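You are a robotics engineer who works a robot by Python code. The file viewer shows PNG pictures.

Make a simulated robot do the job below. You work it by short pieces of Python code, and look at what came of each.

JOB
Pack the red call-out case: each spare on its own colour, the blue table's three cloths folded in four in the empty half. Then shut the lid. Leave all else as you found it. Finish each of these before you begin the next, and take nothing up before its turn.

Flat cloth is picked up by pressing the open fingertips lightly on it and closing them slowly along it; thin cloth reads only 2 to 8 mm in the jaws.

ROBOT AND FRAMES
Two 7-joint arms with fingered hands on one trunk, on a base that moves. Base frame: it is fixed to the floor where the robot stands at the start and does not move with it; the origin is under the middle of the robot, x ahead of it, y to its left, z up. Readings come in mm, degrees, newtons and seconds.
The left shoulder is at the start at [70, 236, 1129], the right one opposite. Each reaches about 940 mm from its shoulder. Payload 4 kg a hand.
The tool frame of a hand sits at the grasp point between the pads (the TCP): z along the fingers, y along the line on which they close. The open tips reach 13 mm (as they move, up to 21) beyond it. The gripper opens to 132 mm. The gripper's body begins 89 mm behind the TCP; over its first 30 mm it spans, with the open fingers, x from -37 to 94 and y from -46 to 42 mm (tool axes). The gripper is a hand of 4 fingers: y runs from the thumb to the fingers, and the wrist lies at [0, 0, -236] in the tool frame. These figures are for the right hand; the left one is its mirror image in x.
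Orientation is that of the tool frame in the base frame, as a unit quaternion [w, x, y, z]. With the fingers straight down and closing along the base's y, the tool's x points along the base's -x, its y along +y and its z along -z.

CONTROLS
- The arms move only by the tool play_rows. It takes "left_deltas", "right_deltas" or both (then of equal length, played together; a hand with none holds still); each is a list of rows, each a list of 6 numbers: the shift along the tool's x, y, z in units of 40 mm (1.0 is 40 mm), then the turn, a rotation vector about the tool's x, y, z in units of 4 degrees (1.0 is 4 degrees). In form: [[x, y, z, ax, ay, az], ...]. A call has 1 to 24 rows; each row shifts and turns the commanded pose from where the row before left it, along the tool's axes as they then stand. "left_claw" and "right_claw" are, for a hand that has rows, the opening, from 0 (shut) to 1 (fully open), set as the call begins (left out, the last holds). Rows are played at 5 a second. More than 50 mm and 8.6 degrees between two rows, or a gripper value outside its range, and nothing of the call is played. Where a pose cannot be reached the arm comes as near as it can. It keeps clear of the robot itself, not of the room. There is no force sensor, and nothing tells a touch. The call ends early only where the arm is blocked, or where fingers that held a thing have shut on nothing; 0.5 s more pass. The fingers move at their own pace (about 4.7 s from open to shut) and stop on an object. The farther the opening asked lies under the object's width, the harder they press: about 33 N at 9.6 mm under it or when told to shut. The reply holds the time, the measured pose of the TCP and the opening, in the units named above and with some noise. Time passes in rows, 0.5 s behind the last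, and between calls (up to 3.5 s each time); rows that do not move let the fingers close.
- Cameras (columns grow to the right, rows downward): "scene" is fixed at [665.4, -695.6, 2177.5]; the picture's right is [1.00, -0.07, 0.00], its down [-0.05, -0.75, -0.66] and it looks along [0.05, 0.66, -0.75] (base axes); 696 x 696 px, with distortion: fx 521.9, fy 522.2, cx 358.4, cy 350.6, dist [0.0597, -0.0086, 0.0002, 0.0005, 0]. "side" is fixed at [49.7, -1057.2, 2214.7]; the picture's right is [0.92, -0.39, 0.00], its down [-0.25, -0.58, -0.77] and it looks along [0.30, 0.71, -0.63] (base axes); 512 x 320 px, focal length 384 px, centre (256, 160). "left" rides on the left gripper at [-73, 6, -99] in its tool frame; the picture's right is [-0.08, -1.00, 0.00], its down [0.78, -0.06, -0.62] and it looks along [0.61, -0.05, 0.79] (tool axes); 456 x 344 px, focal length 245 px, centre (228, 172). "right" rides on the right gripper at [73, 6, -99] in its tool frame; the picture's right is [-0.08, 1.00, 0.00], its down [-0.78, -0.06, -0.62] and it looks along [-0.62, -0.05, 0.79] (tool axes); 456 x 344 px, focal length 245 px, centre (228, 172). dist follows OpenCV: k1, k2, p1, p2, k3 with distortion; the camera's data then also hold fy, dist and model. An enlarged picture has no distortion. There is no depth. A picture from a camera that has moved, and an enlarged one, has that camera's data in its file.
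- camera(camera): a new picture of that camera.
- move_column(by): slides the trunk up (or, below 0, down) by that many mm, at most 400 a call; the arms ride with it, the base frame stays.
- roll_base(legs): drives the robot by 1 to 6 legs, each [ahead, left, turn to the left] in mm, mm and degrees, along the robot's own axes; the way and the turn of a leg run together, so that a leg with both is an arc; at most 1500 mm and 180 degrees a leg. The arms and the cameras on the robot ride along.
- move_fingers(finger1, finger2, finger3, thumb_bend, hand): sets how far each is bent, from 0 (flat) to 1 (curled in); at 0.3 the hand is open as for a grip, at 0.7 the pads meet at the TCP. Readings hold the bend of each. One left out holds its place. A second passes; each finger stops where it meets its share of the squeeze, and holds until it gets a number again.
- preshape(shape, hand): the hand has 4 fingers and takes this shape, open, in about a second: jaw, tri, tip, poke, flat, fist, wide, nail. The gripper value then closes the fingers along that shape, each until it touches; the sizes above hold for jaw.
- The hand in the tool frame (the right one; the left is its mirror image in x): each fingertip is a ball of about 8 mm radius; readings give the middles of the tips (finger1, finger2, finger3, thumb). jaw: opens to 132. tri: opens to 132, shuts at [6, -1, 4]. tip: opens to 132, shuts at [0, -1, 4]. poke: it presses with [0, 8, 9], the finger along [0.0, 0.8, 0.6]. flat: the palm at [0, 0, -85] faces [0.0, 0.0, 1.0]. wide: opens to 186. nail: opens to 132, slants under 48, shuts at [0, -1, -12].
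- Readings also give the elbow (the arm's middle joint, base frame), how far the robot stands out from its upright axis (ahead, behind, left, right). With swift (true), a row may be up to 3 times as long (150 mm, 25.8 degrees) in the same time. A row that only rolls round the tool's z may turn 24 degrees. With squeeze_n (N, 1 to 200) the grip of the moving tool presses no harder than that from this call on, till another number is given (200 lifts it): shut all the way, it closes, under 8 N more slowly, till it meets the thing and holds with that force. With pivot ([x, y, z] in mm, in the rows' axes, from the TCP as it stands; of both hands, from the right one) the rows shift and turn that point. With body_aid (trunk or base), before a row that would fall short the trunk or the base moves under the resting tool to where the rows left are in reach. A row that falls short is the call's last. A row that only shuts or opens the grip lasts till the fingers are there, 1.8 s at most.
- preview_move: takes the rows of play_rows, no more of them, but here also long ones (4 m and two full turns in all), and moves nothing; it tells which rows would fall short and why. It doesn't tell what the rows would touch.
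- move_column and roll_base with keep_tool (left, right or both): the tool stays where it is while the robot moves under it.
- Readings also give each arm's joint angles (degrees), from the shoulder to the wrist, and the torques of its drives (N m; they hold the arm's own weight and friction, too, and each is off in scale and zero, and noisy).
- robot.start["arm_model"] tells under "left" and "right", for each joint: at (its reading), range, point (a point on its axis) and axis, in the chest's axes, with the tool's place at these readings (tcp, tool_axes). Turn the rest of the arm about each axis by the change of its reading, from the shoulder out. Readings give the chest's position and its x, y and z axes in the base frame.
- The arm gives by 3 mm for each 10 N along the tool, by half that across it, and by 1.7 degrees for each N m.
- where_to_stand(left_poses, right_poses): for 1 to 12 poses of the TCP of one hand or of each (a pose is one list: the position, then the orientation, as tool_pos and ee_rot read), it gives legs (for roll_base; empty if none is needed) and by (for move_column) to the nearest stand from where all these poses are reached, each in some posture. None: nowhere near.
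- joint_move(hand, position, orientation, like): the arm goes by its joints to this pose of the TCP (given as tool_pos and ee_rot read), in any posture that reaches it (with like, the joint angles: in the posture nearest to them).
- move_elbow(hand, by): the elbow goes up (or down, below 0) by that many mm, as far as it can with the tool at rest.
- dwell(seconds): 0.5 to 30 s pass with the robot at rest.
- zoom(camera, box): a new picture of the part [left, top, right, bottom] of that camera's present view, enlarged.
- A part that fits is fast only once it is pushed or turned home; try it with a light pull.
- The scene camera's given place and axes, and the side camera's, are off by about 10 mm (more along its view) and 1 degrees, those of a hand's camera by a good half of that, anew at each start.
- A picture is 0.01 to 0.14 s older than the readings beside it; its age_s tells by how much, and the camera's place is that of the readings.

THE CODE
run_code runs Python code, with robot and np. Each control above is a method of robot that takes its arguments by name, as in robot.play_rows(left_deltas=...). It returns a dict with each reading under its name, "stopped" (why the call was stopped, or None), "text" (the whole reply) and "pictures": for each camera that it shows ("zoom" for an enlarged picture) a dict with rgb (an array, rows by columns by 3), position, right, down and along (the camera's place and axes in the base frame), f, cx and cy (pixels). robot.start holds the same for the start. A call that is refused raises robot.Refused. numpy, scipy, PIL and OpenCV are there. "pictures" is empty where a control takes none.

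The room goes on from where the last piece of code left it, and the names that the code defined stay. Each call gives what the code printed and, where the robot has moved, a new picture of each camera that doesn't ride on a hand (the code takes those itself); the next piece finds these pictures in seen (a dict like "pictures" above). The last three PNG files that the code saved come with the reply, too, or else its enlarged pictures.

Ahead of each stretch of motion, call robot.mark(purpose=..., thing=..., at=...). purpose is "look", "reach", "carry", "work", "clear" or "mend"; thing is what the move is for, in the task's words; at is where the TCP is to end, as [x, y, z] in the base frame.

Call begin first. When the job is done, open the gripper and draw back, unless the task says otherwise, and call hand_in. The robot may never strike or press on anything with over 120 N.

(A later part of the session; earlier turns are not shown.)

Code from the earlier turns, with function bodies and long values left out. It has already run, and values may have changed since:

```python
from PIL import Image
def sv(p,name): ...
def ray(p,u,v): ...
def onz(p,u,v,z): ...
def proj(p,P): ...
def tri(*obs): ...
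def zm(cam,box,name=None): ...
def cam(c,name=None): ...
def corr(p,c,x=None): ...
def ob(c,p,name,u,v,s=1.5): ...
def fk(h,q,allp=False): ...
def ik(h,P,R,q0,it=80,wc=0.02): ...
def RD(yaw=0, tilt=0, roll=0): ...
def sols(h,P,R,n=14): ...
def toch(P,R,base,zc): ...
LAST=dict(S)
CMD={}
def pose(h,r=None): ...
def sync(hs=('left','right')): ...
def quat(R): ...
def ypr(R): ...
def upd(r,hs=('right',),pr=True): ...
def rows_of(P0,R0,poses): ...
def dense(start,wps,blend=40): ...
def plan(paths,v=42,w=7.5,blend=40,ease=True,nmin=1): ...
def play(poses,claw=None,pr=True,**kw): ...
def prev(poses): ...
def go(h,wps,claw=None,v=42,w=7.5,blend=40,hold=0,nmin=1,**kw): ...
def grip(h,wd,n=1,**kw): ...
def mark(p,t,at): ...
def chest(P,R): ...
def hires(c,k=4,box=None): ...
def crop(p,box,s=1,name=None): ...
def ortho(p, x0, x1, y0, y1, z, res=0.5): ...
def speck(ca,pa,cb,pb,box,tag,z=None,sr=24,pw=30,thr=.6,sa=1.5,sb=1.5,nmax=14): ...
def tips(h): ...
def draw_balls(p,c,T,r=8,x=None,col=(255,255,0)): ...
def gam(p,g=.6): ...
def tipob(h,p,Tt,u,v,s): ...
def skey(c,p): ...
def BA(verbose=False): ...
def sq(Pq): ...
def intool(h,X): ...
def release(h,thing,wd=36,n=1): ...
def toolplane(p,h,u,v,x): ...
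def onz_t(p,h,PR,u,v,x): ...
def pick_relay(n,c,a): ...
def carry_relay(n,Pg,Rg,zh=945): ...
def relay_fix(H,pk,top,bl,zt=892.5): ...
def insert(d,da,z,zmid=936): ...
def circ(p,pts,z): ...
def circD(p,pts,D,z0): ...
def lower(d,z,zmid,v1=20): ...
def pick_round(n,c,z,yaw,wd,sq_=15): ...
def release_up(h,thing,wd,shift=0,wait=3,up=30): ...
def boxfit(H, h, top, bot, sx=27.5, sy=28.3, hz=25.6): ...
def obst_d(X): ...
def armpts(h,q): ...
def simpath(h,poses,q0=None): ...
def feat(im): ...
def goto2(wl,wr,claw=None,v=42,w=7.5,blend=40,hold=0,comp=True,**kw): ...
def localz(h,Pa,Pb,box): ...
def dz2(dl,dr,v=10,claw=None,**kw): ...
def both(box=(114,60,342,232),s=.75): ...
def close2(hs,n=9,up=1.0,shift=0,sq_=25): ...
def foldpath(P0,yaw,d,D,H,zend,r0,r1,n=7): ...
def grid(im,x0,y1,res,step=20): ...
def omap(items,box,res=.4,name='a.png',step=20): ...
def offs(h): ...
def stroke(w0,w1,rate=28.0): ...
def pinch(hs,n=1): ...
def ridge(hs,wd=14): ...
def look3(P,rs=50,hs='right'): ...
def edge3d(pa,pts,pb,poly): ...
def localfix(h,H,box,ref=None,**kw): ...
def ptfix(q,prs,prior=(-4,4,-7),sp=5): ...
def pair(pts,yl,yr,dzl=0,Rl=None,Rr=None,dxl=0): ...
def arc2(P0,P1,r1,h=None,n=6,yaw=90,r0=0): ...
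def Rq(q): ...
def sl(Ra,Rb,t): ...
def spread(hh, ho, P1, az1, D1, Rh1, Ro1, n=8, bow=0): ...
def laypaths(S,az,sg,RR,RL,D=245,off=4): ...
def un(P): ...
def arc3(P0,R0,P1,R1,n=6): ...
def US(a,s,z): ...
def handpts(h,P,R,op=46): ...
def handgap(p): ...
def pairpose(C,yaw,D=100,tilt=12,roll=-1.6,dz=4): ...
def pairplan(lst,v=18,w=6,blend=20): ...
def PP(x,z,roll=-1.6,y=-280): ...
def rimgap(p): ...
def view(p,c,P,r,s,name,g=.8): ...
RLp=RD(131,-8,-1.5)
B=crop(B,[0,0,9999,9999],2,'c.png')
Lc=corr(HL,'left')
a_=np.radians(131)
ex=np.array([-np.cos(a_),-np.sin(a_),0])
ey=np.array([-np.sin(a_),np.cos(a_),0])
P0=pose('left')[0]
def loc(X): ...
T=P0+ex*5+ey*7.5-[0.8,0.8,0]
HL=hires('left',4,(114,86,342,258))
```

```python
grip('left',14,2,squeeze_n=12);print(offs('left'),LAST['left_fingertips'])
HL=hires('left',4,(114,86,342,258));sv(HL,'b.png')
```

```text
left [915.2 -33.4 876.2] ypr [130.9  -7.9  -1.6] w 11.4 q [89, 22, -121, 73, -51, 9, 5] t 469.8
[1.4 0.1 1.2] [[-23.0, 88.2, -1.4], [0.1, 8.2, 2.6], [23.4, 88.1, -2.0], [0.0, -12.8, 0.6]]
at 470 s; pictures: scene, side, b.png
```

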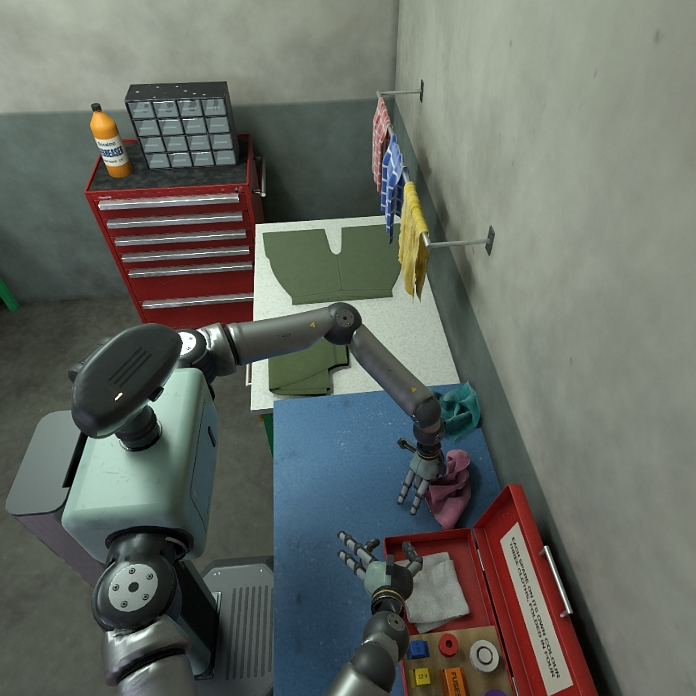

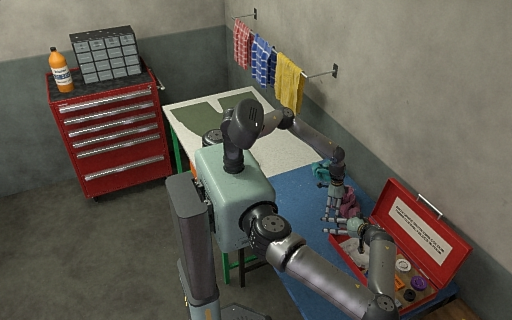

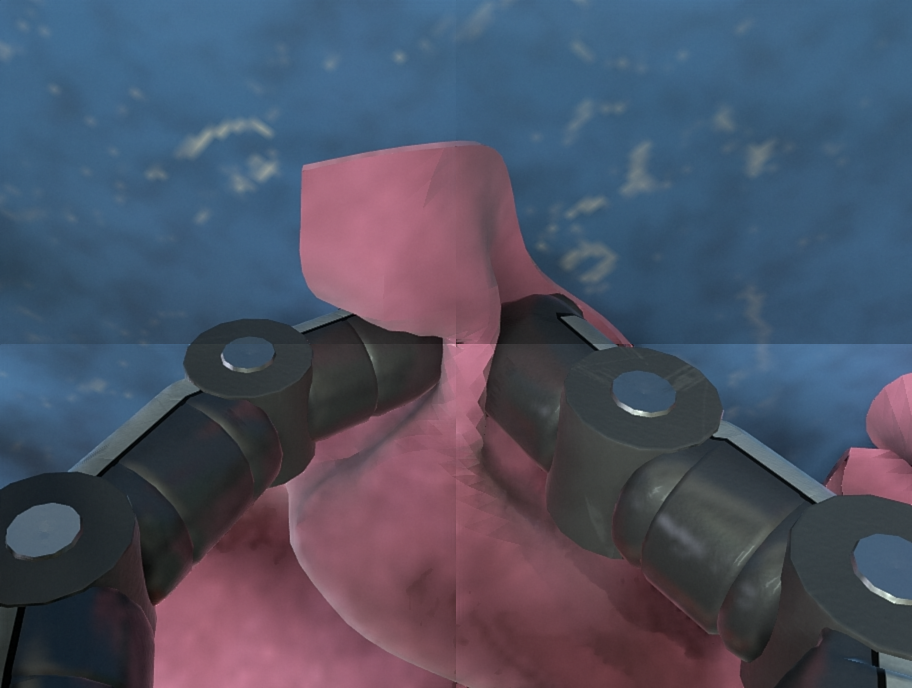

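```python
grip('left',0,2,squeeze_n=12)
mark('work','pink cloth: lift by its corner so it hangs',(780,20,1255))
P0=CMD['left'][0]
p=plan({'left':[(P0+[0,0,40],RLp),(np.array([900,-25,1020.]),RD(110,5)),(np.array([850,-5,1160.]),RD(70,25)),(np.array([780,20,1255.]),RD(35,45))]},v=20,w=7);print(len(p['left']),prev(p)[:25])
play(p);print(LAST['left_fingertips'])
```

```text
left [915.2 -33.3 875.9] ypr [130.9  -7.9  -1.6] w 9.0 q [89, 22, -121, 73, -51, 9, 5] t 470.8
22 every row is in reach
lef
left [ 781.6   20.9 1253.2] ypr [34.9 44.6 -0.3] w 5.9 q [155, 13, -127, 135, -73, 8, -42] t 475.7
  off by left [ 1.6  0.9 -1.8]
[[-22.4, 89.0, -0.6], [0.6, 6.7, 4.6], [23.5, 77.6, 2.4], [-0.6, -10.5, 2.3]]
at 476 s; pictures: scene, side
```

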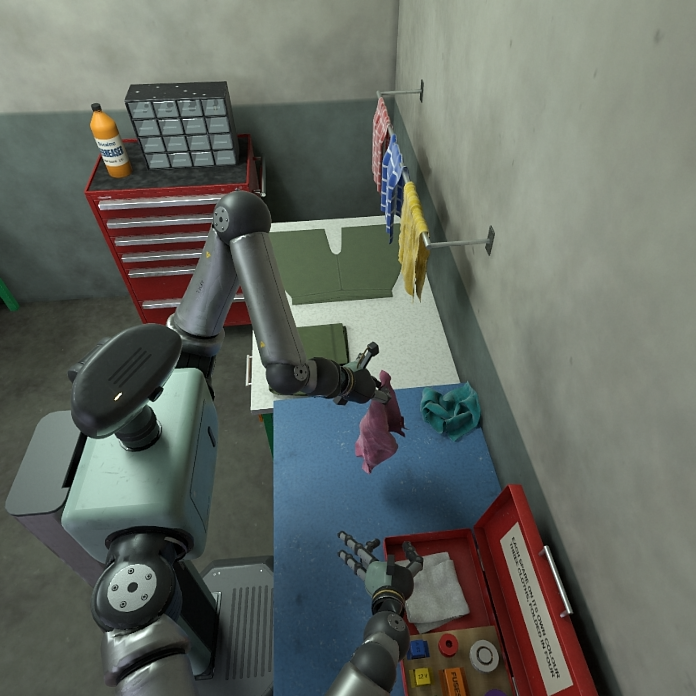

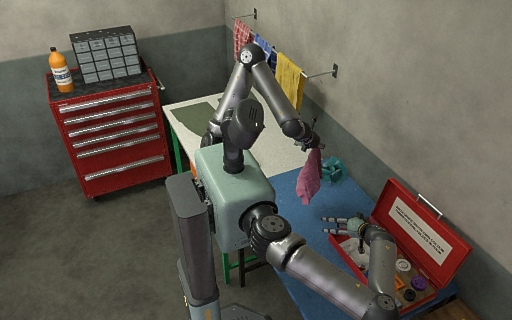

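```python
A=zm('scene',[315,360,445,490],'a.png');B=zm('side',[255,125,399,215]);B=crop(gam(B,.8),[0,0,9999,9999],2,'b.png');C=hires('right',2);sv(gam(C,.8),'c.png')
```

```text
at 478 s; pictures: a.png, b.png, c.png
```

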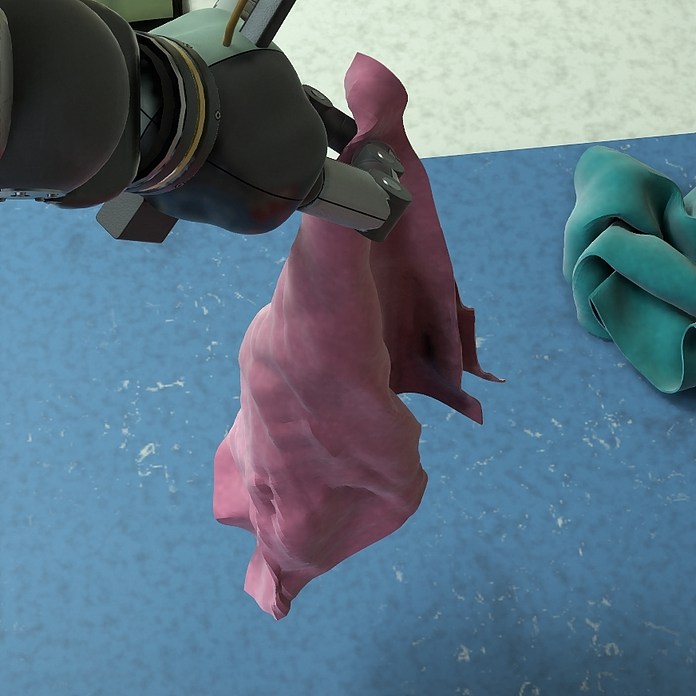

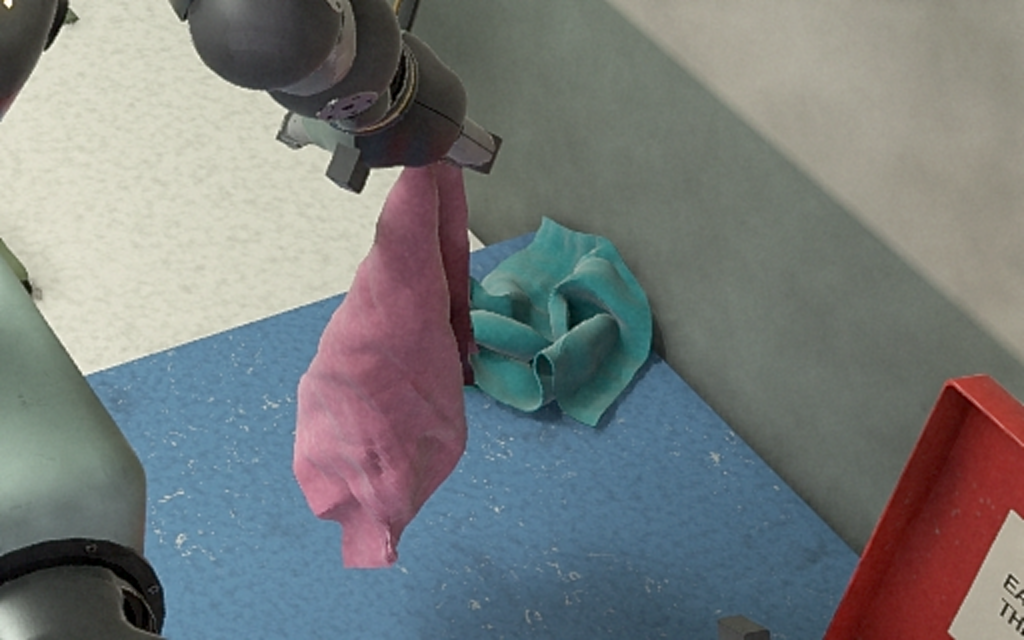

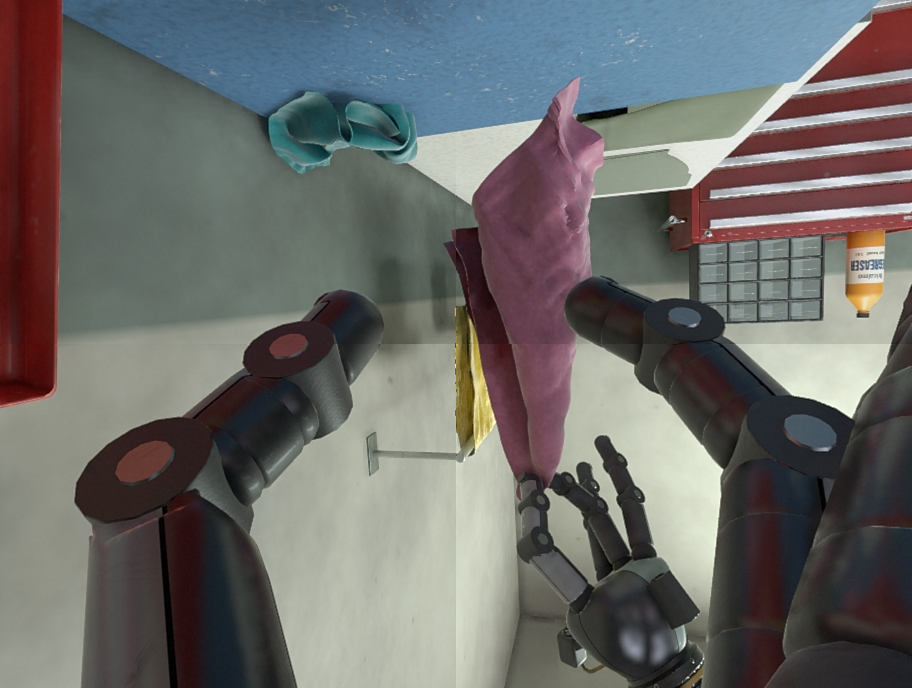

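```python
Ac=corr(A,'scene');Bc=corr(B,'side');Cc=corr(C,'right')
print('B',tri((Ac,482,424),(Cc,453,230)),'D',tri((Ac,506,381),(Cc,443,244)),'C',tri((Ac,246,588),(Cc,580,77),(Bc,343,566)))
A2=zm('scene',[375,405,420,450],'a.png');L2=hires('left',2);sv(L2,'b.png');C2=zm('right',[205,95,275,148]);C2=crop(gam(C2,.6),[0,0,9999,9999],2,'c.png')
```

```text
B (array([ 842.9,   18. , 1032.1]), [1.4, 1.4]) D (array([ 856.5,   35.1, 1041.2]), [1.1, 1.1]) C (array([733.3,  -7.9, 937.6]), [3.7, 2.4, 1.5])
at 479 s; pictures: a.png, b.png, c.png
```

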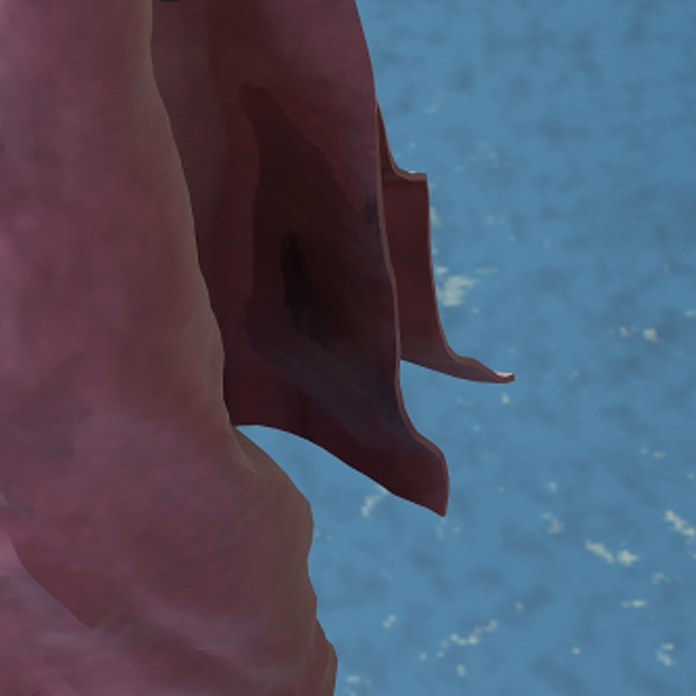

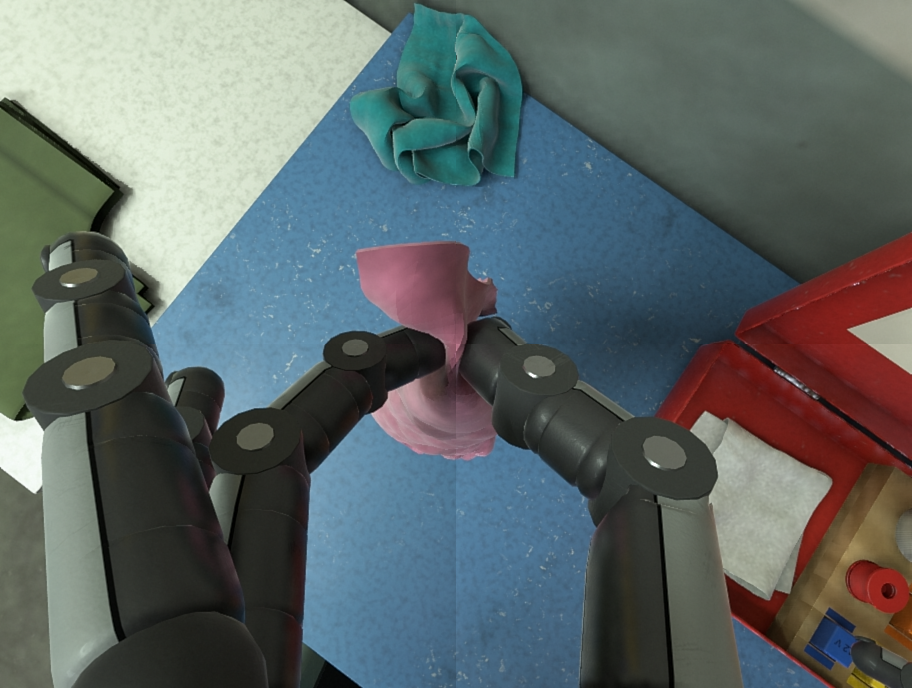

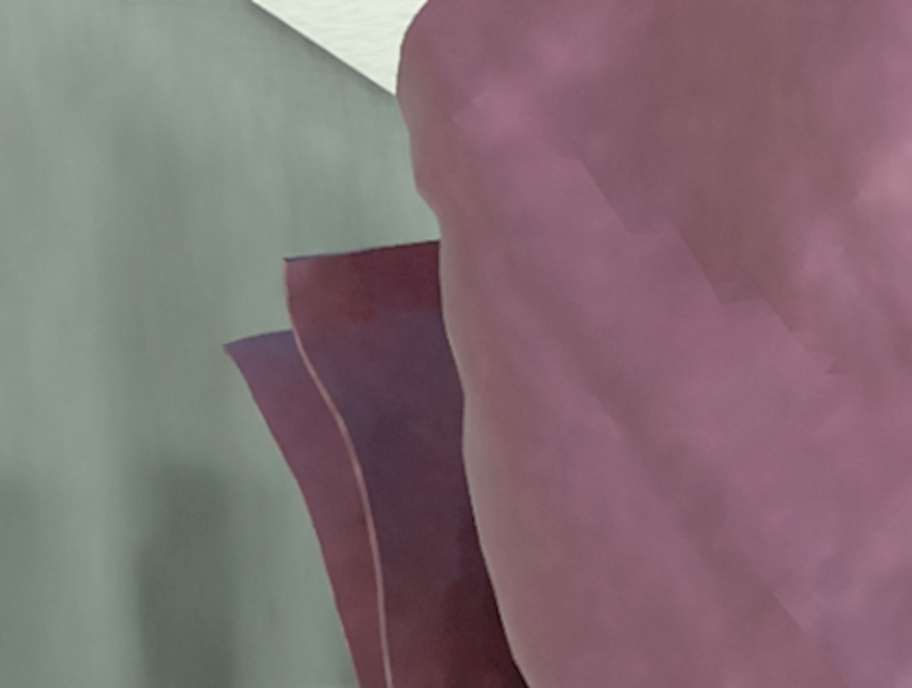

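```python
for yw,tl in ((-45,45),(-40,35)):
    p=plan({'left':[(np.array([770,40,1255.]),RD(yw,tl))],'right':[(np.array([785,-115,1065.]),RD(88,60))]},v=20,w=6.5);o=simpath('left',p['left']);print(len(p['left']),prev(p)[:100],np.round(o[-1][0]),min(x[2] for x in o))
```

```text
14 left hand would fall short: row 5, 6, 7, 8, 9, 10, 11, 12, 13 (row 5: joint 4, 5 at its end (1 is at [ 120.   82.  -91.  136.  -61.   12. -160.] 0.0
13 every row is in reach
left fingertips at the last pose, as now bent (base frame): [[843.0, 99.0, 126 [ 129.   72.  -97.  133.  -70.   14. -150.] 0.35240814721930747
at 479 s; pictures: scene, side
```

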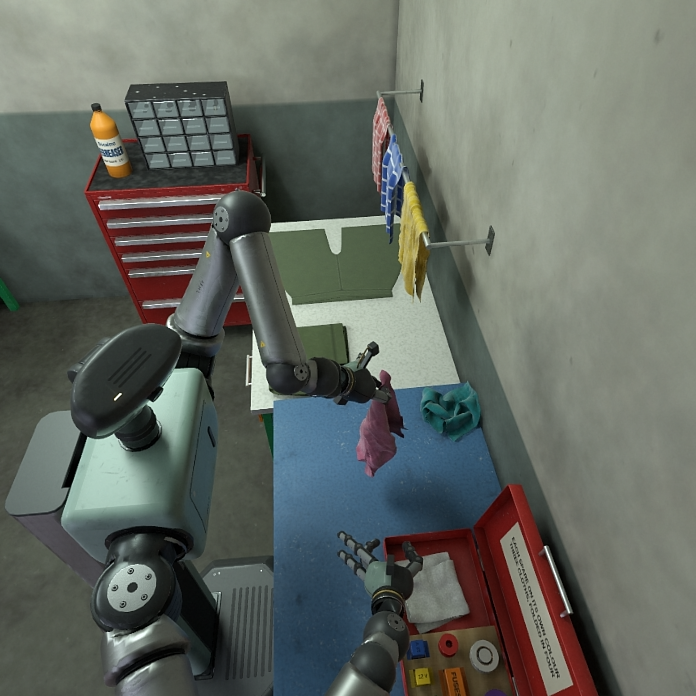

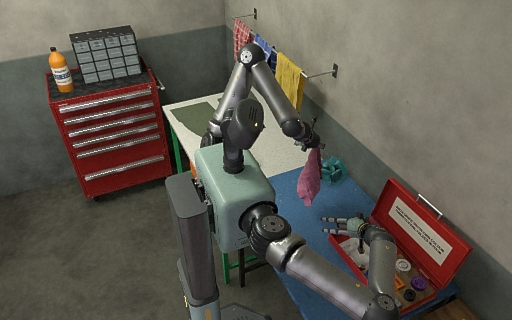

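```python
p=plan({'left':[(np.array([820,30,1255.]),RD(-40,35))],'right':[(np.array([825,-135,1065.]),RD(88,60))]},v=20,w=6.5);o=simpath('left',p['left']);print(len(p['left']),prev(p)[:30],np.round(o[-1][0]),min(x[2] for x in o))
mark('work','pink cloth: turn its corners toward the right hand',(820,30,1255))
if prev(p).startswith('every'): play(p);print(LAST['left_fingertips'])
```

```text
13 every row is in reach
left fin [ 127.   65. -101.  124.  -67.   12. -154.] 4.437891928340235
left [ 821.2   31.6 1252.4] ypr [-39.6  35.    0.7] w 5.9 q [142, 64, -120, 125, -58, 15, -152] t 482.7
right [ 826.5 -135.2 1065.2] ypr [87.6 60.1  0.1] w 44.9 q [79, 42, -95, 103, -26, 18, -24] t 482.7
  off by left [ 1.2  1.6 -2.6]
[[-22.4, 89.0, -0.6], [0.6, 6.7, 4.6], [23.5, 77.6, 2.4], [-0.6, -10.5, 2.3]]
at 483 s; pictures: scene, side
```

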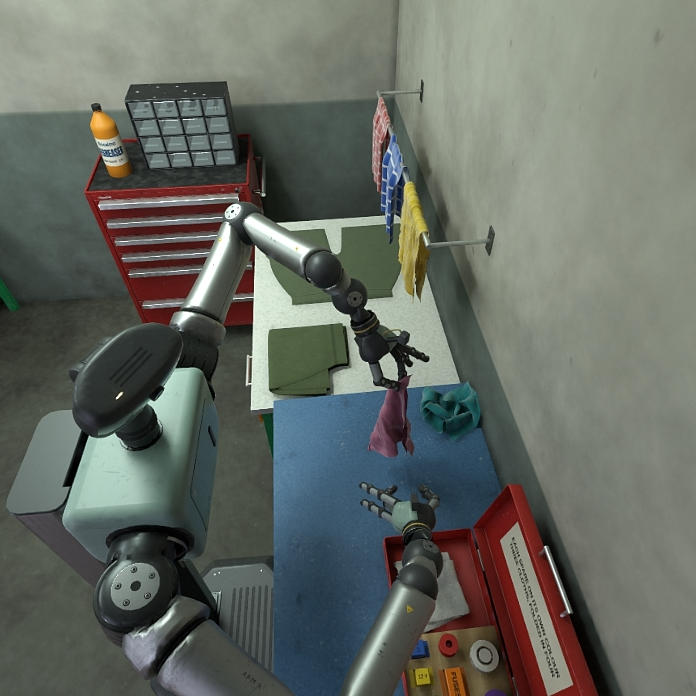

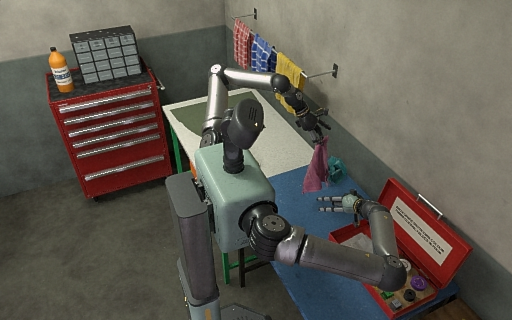

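```python
A=zm('scene',[365,415,435,485],'a.png');B=zm('side',[290,160,370,210]);B=crop(gam(B,.7),[0,0,9999,9999],2,'b.png');C=hires('right',4,(114,86,342,258));sv(gam(C,.7),'c.png')
```

```text
at 484 s; pictures: a.png, b.png, c.png
```

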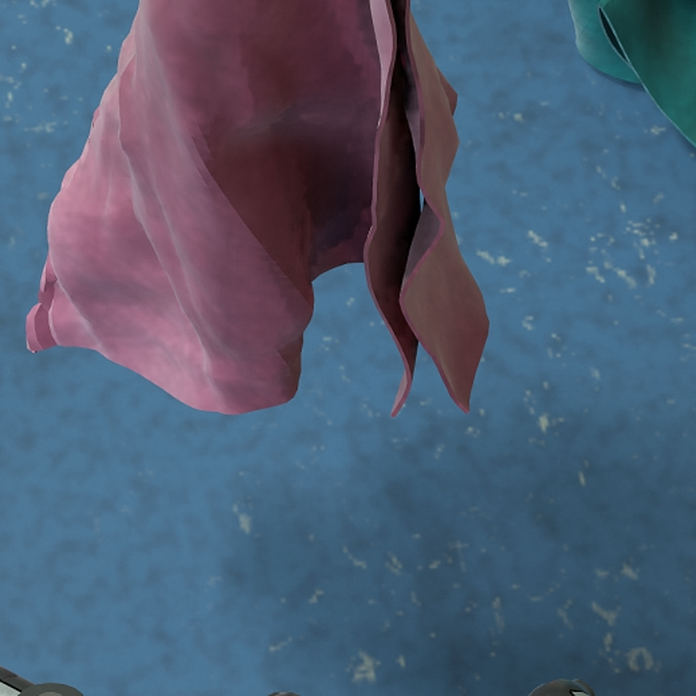

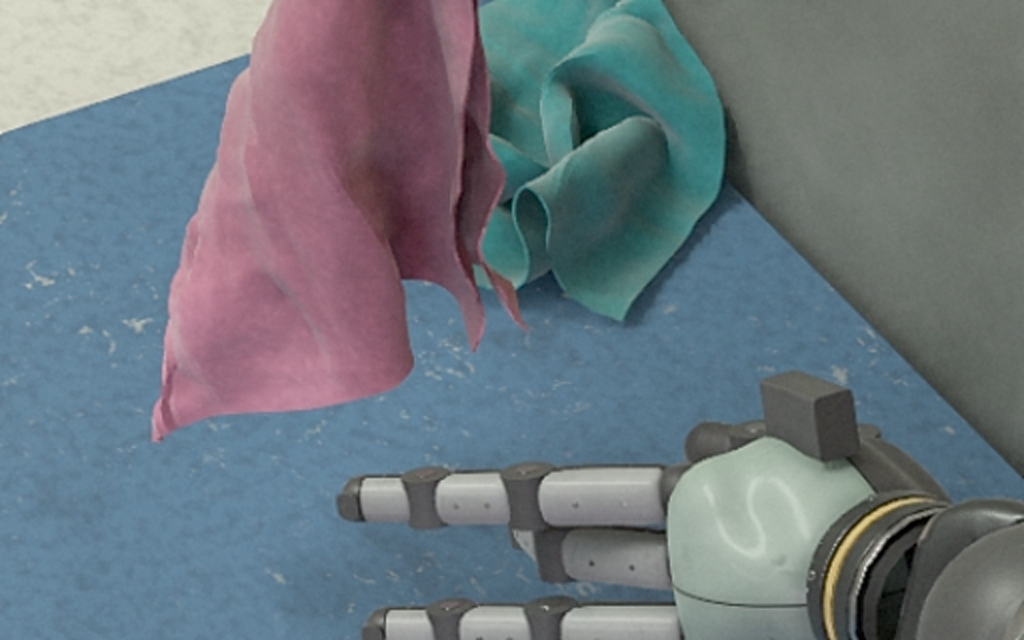

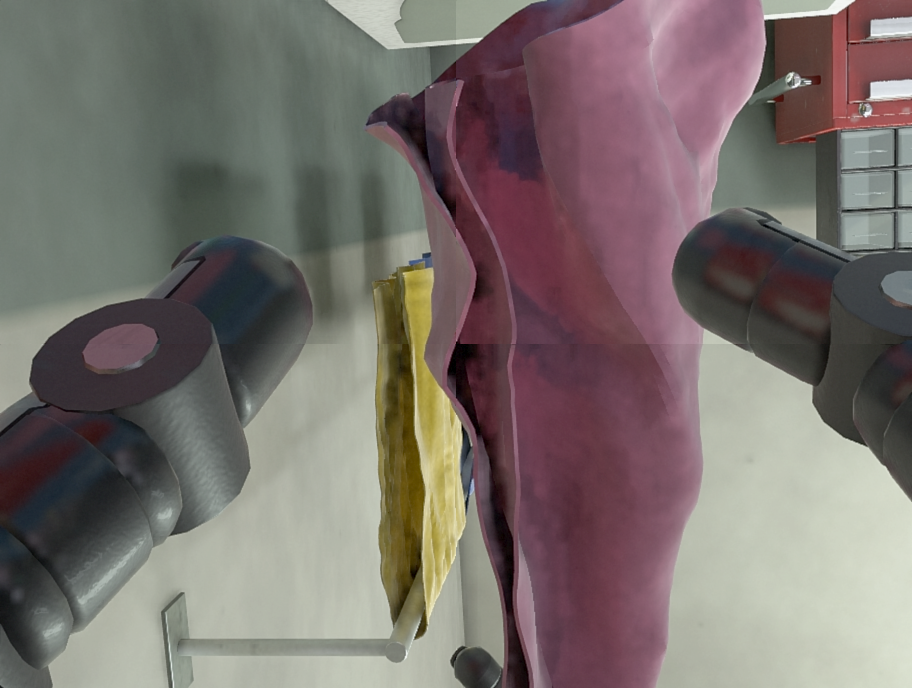

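```python
Ac=corr(A,'scene');Bc=corr(B,'side');Cc=corr(C,'right')
print('B',tri((Ac,393,416),(Bc,474,349),(Cc,461,82)),'D',tri((Ac,467,412),(Bc,525,330),(Cc,382,123)))
print('D wave',tri((Ac,401,298),(Bc,480,250),(Cc,474,275)),'D wave2',tri((Ac,443,225),(Bc,503,180),(Cc,427,357)),'D low',tri((Ac,488,320),(Cc,366,126)))
print('B w1',tri((Ac,409,372),(Bc,484,318),(Cc,453,150)),'B w2',tri((Ac,366,258),(Bc,456,225),(Cc,515,330)))
print('C',tri((Ac,30,352),(Bc,155,441)))
```

```text
B (array([ 836.6,  -29.2, 1026.7]), [0.5, 0.9, 0.6]) D (array([ 853.9,  -34.2, 1034.4]), [0.4, 0.4, 0.1])
D wave (array([ 836.6,  -23.2, 1070.3]), [0.4, 0.5, 0.2]) D wave2 (array([ 848.4,  -15.2, 1090.8]), [1.7, 0.6, 1.6]) D low (array([ 862.9,   -7.8, 1032.8]), [0.5, 0.5])
B w1 (array([ 839.7,  -27.1, 1041. ]), [1.0, 1.0, 0.5]) B w2 (array([ 827.3,  -20.3, 1084. ]), [1.0, 1.3, 0.4])
C (array([752.5,  38.7, 954.9]), [0.7, 0.7])
at 484 s; pictures: none, as the robot has not moved
```

```python
R=RD(90,90);mark('reach','pink cloth: second corner',(836,-21,1037))
p=plan({'right':[(np.array([825.5,-70,1024.]),R),(np.array([825.5,-40,1020.]),R),(np.array([825.5,-22,1021.]),R)]},v=16,w=6,blend=8);print(prev(p)[:25])
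play(p,{'right':30});print(tips('right')[[1,3]])
A=zm('scene',[365,415,435,485],'a.png');B=zm('side',[290,160,370,210]);B=crop(gam(B,.7),[0,0,9999,9999],2,'b.png');C=hires('right',4,(114,86,342,258));sv(gam(C,.7),'c.png')
```

```text
every row is in reach
rig
right [ 827.5  -21.4 1020.7] ypr [ -0.2  89.9 -89.8] w 31.9 q [56, 25, -91, 80, 1, 35, -34] t 486.5
  off by right [ 2.   0.6 -0.3]
[[ 804.5  -16.1 1020.8]
 [ 852.3  -17.4 1020.3]]
at 487 s; pictures: scene, side, a.png, b.png, c.png
```

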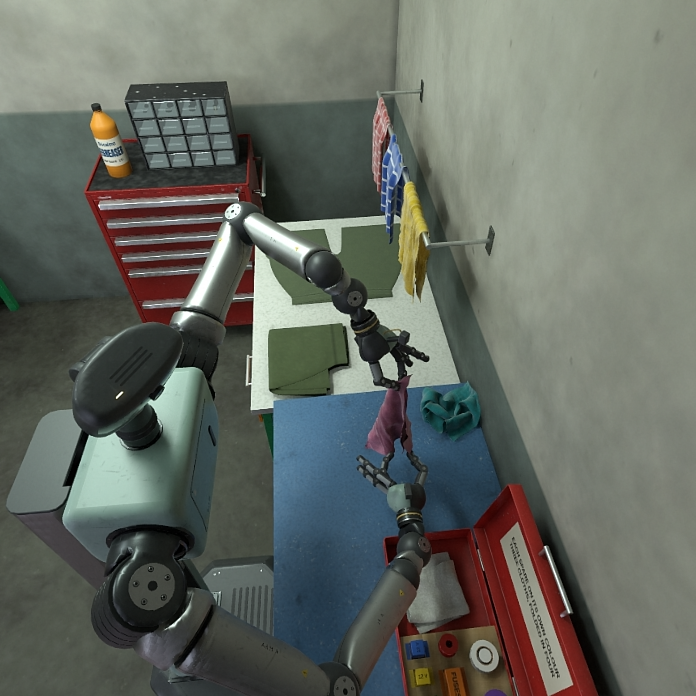

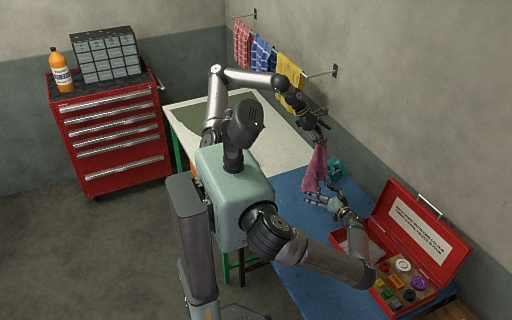

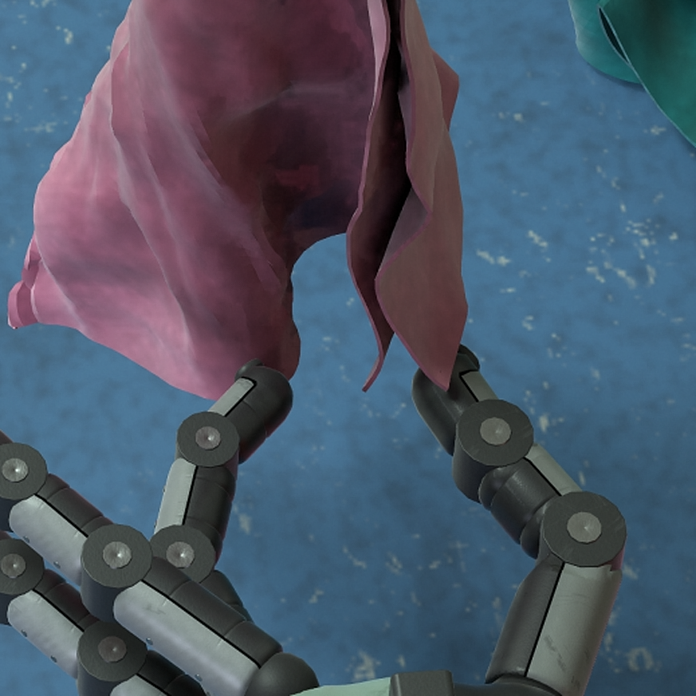

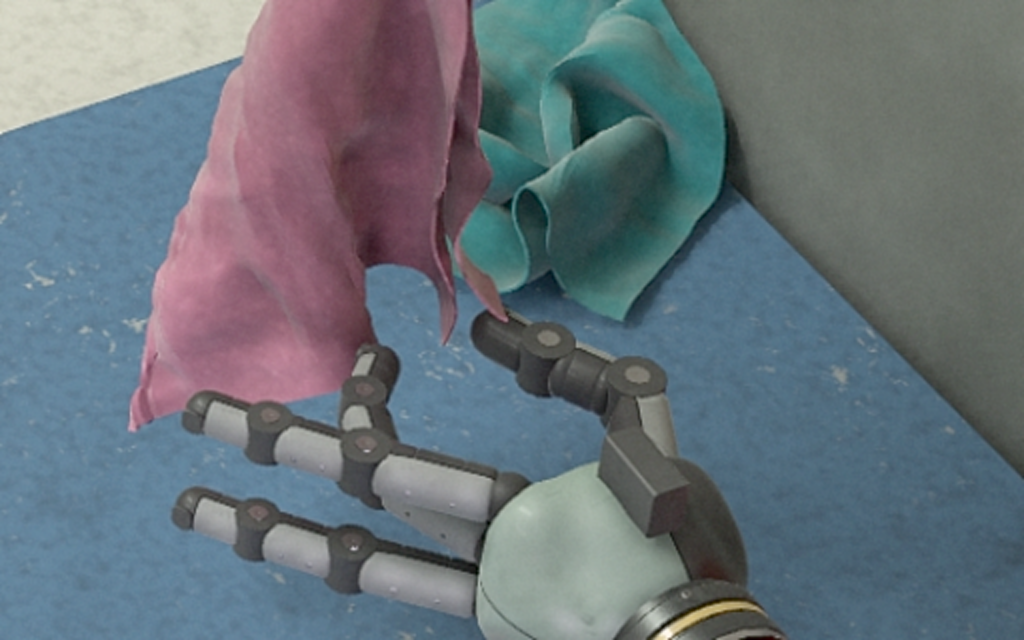

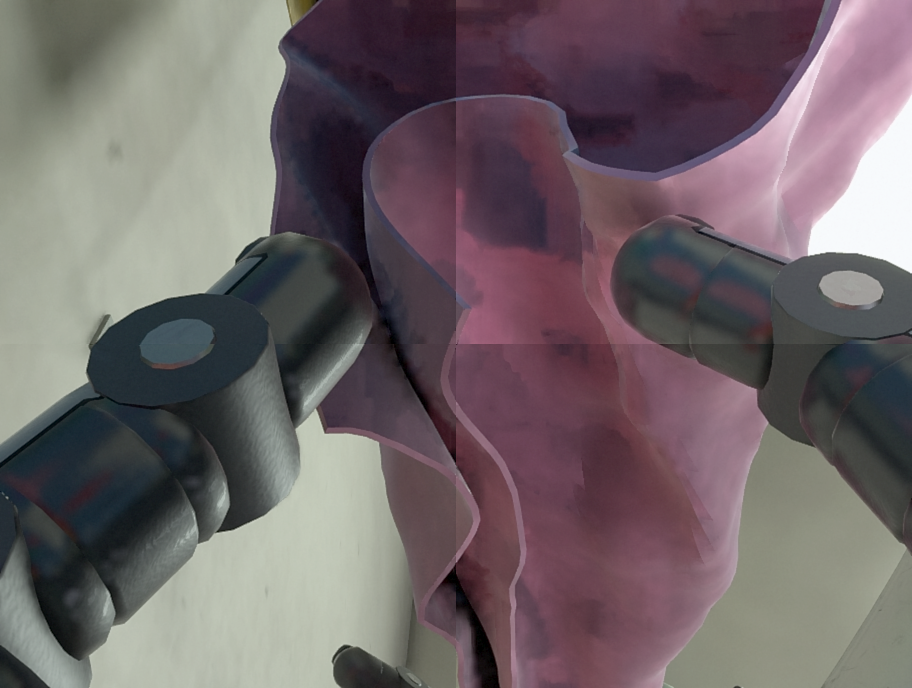

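```python
Ac=corr(A,'scene');Bc=corr(B,'side');Cc=corr(C,'right')
print('B',tri((Ac,364,391),(Bc,445,345),(Cc,467,307)),'D',tri((Ac,447,390),(Bc,507,321),(Cc,325,432)))
print('B w1',tri((Ac,381,350),(Bc,455,315),(Cc,445,385)),'D low',tri((Ac,467,310),(Cc,272,150)))
print('thumb',tri((Ac,441,383),(Bc,492,331),(Cc,312,297)),'f2',tri((Ac,265,392),(Bc,380,366),(Cc,672,280)))
print('B low edge');edge3d(Cc,[(430,275),(375,220),(365,175)],Bc,[(445,345),(440,305),(425,275),(395,265),(367,268)])
```

```text
B (array([ 830.4,  -19.8, 1023.3]), [0.4, 0.8, 1.1]) D (array([ 849.3,  -28.3, 1035.5]), [0.5, 0.4, 0.7])
B w1 (array([ 834.1,  -18. , 1036.9]), [1.1, 1.1, 0.5]) D low (array([ 859.5,    7.9, 1013.3]), [2.3, 2.3])
thumb (array([ 850.4,  -18.2, 1021.6]), [0.2, 1.1, 1.3]) f2 (array([ 805. ,  -18.2, 1021.9]), [1.0, 0.7, 1.5])
B low edge
(430, 275) [ 833.9  -16.  1020.1] [0.0, 0.0]
(375, 220) [ 842.1   -0.1 1020.7] [0.4, 0.4]
(365, 175) [ 842.6   -2.  1012.7] [0.0, 0.0]
at 487 s; pictures: none, as the robot has not moved
```

```python
W=[(825,-19,1020),(825.5,-16,1021),(826,-14.5,1025),(826,-14.5,1030),(826,-14.5,1034)]
play({'right':[(np.array(w,float),R) for w in W]},{'right':19});print(tips('right')[[1,3]])
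A=zm('scene',[365,415,435,485],'a.png');B=zm('side',[290,160,370,210]);B=crop(gam(B,.7),[0,0,9999,9999],2,'b.png');C=hires('right',4,(114,86,342,258));sv(gam(C,.7),'c.png')
```

```text
right [ 827.8  -13.6 1033.8] ypr [ 44.8  89.8 -44.8] w 19.4 q [56, 25, -90, 81, 0, 34, -34] t 488.2
STOPPED stopped in row 5 (right hand): the held thing left the tool; the commanded pose is now the measured one
time: 488.2
left_tool_pos: [821.3, 32.2, 1252.6]
left_ee_rot: [0.282, 0.325, 0.896, -0.107]
left_width: 5.9
left_shape: tip
left_bend: [0.14, 0.71, 0.27, 0.68]
left_fingertips: [[-22.4, 89.0, -0.6], [0.6, 6.7, 4.6], [23.5, 77.6, 2.4], [-0.6, -10.5, 2.3]]
left_joint angles: [142.0, 63.8, -119.6, 124.9, -58.3, 14.8, -152.3]
left_joint torques: [11.93, -7.56, 6.66, -4.2, 1.2, -0.24, -0.22]
left_elbow: [484.1, 355.0, 1474.0]
right_tool_pos: [827.8, -13.6, 1033.8]
right_ee_rot: [0.501, -0.498, 0.503, 0.498]
right_width: 19.4
right_shape: tip
right_bend: [0.01, 0.65, 0.03, 0.64]
right_fingertips: [[
[[ 811.1   -8.5 1033.9]
 [ 845.8  -11.  1034.2]]
at 489 s; pictures: scene, side, a.png, b.png, c.png
```

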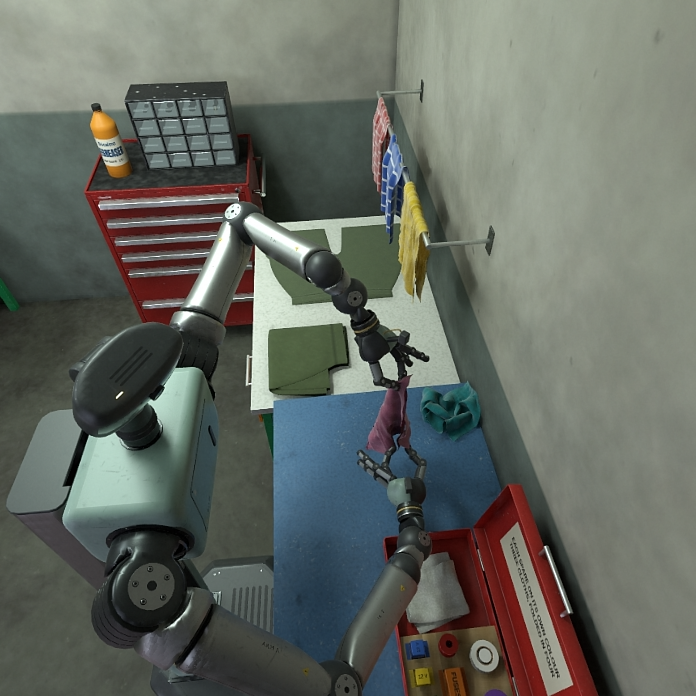

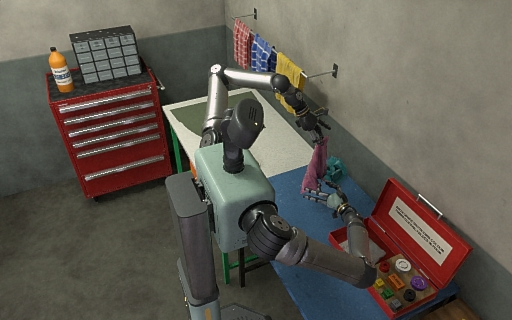

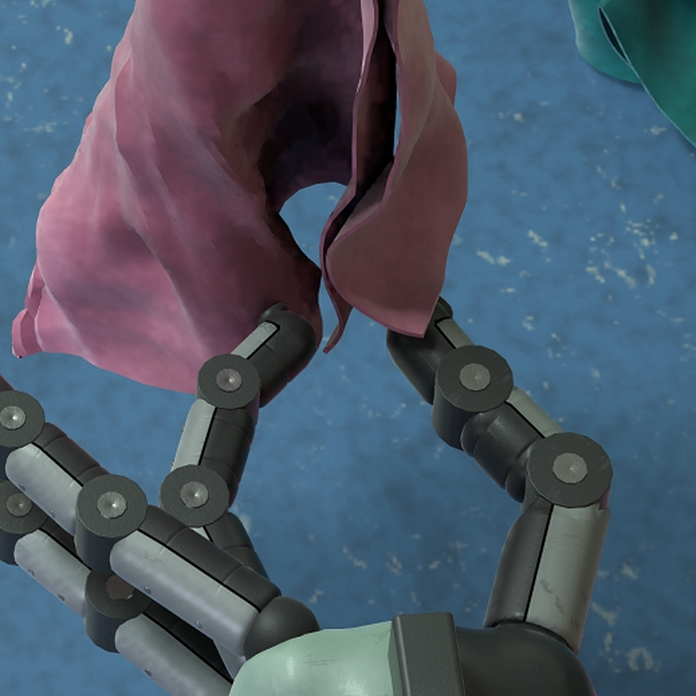

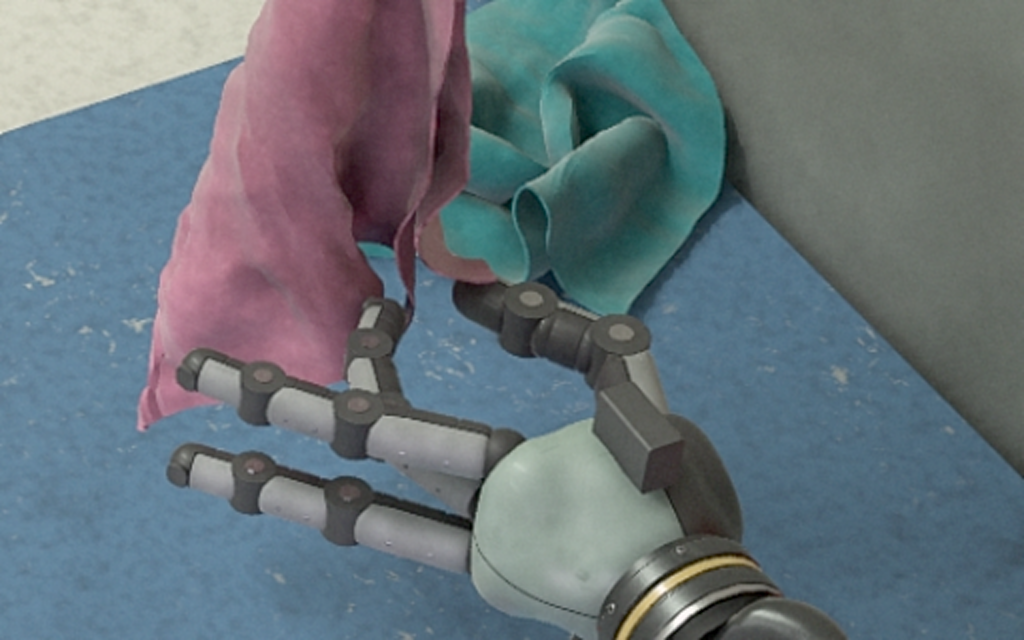

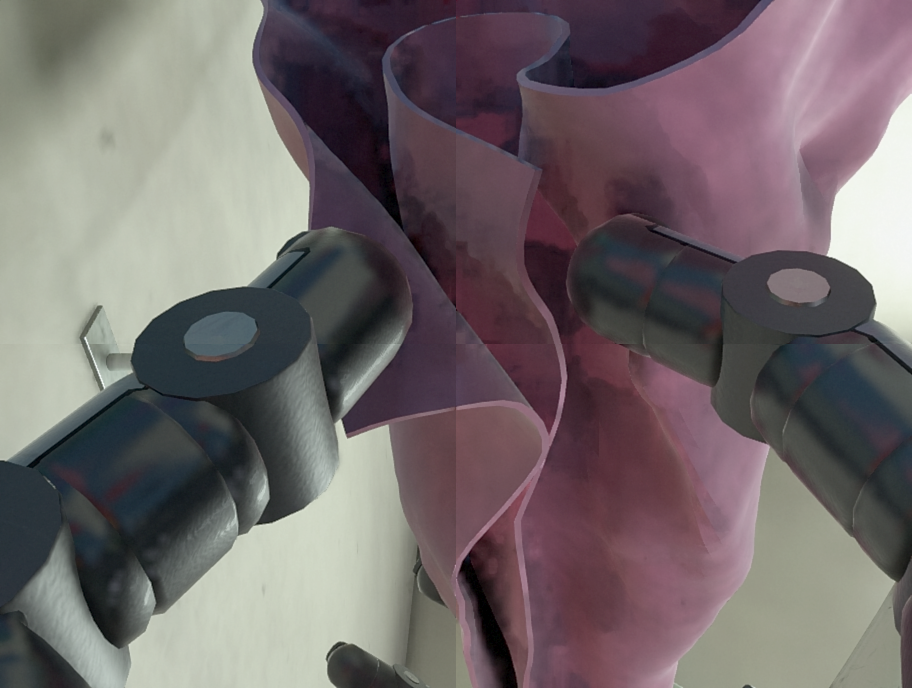

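```python
import inspect
pr_=cam('right');Image.fromarray(pr_['rgb']).resize((1368,1032),Image.LANCZOS).save('a.png')
ps=hires('scene',4,(348,200,522,374));sv(ps,'b.png')
pl_=cam('left');Image.fromarray(pl_['rgb']).resize((1140,860),Image.LANCZOS).save('c.png')
print(tips('right'),tips('left'))
```

```text
[[ 726.2  -24.7 1011.8]
 [ 811.1   -8.5 1033.9]
 [ 725.7  -24.1 1057.2]
 [ 845.8  -11.  1034.2]] [[ 892.4   88.9 1265.2]
 [ 827.2   35.9 1248.4]
 [ 857.5  103.  1236.5]
 [ 815.9   23.  1251.2]]
at 489 s; pictures: a.png, b.png, c.png
```

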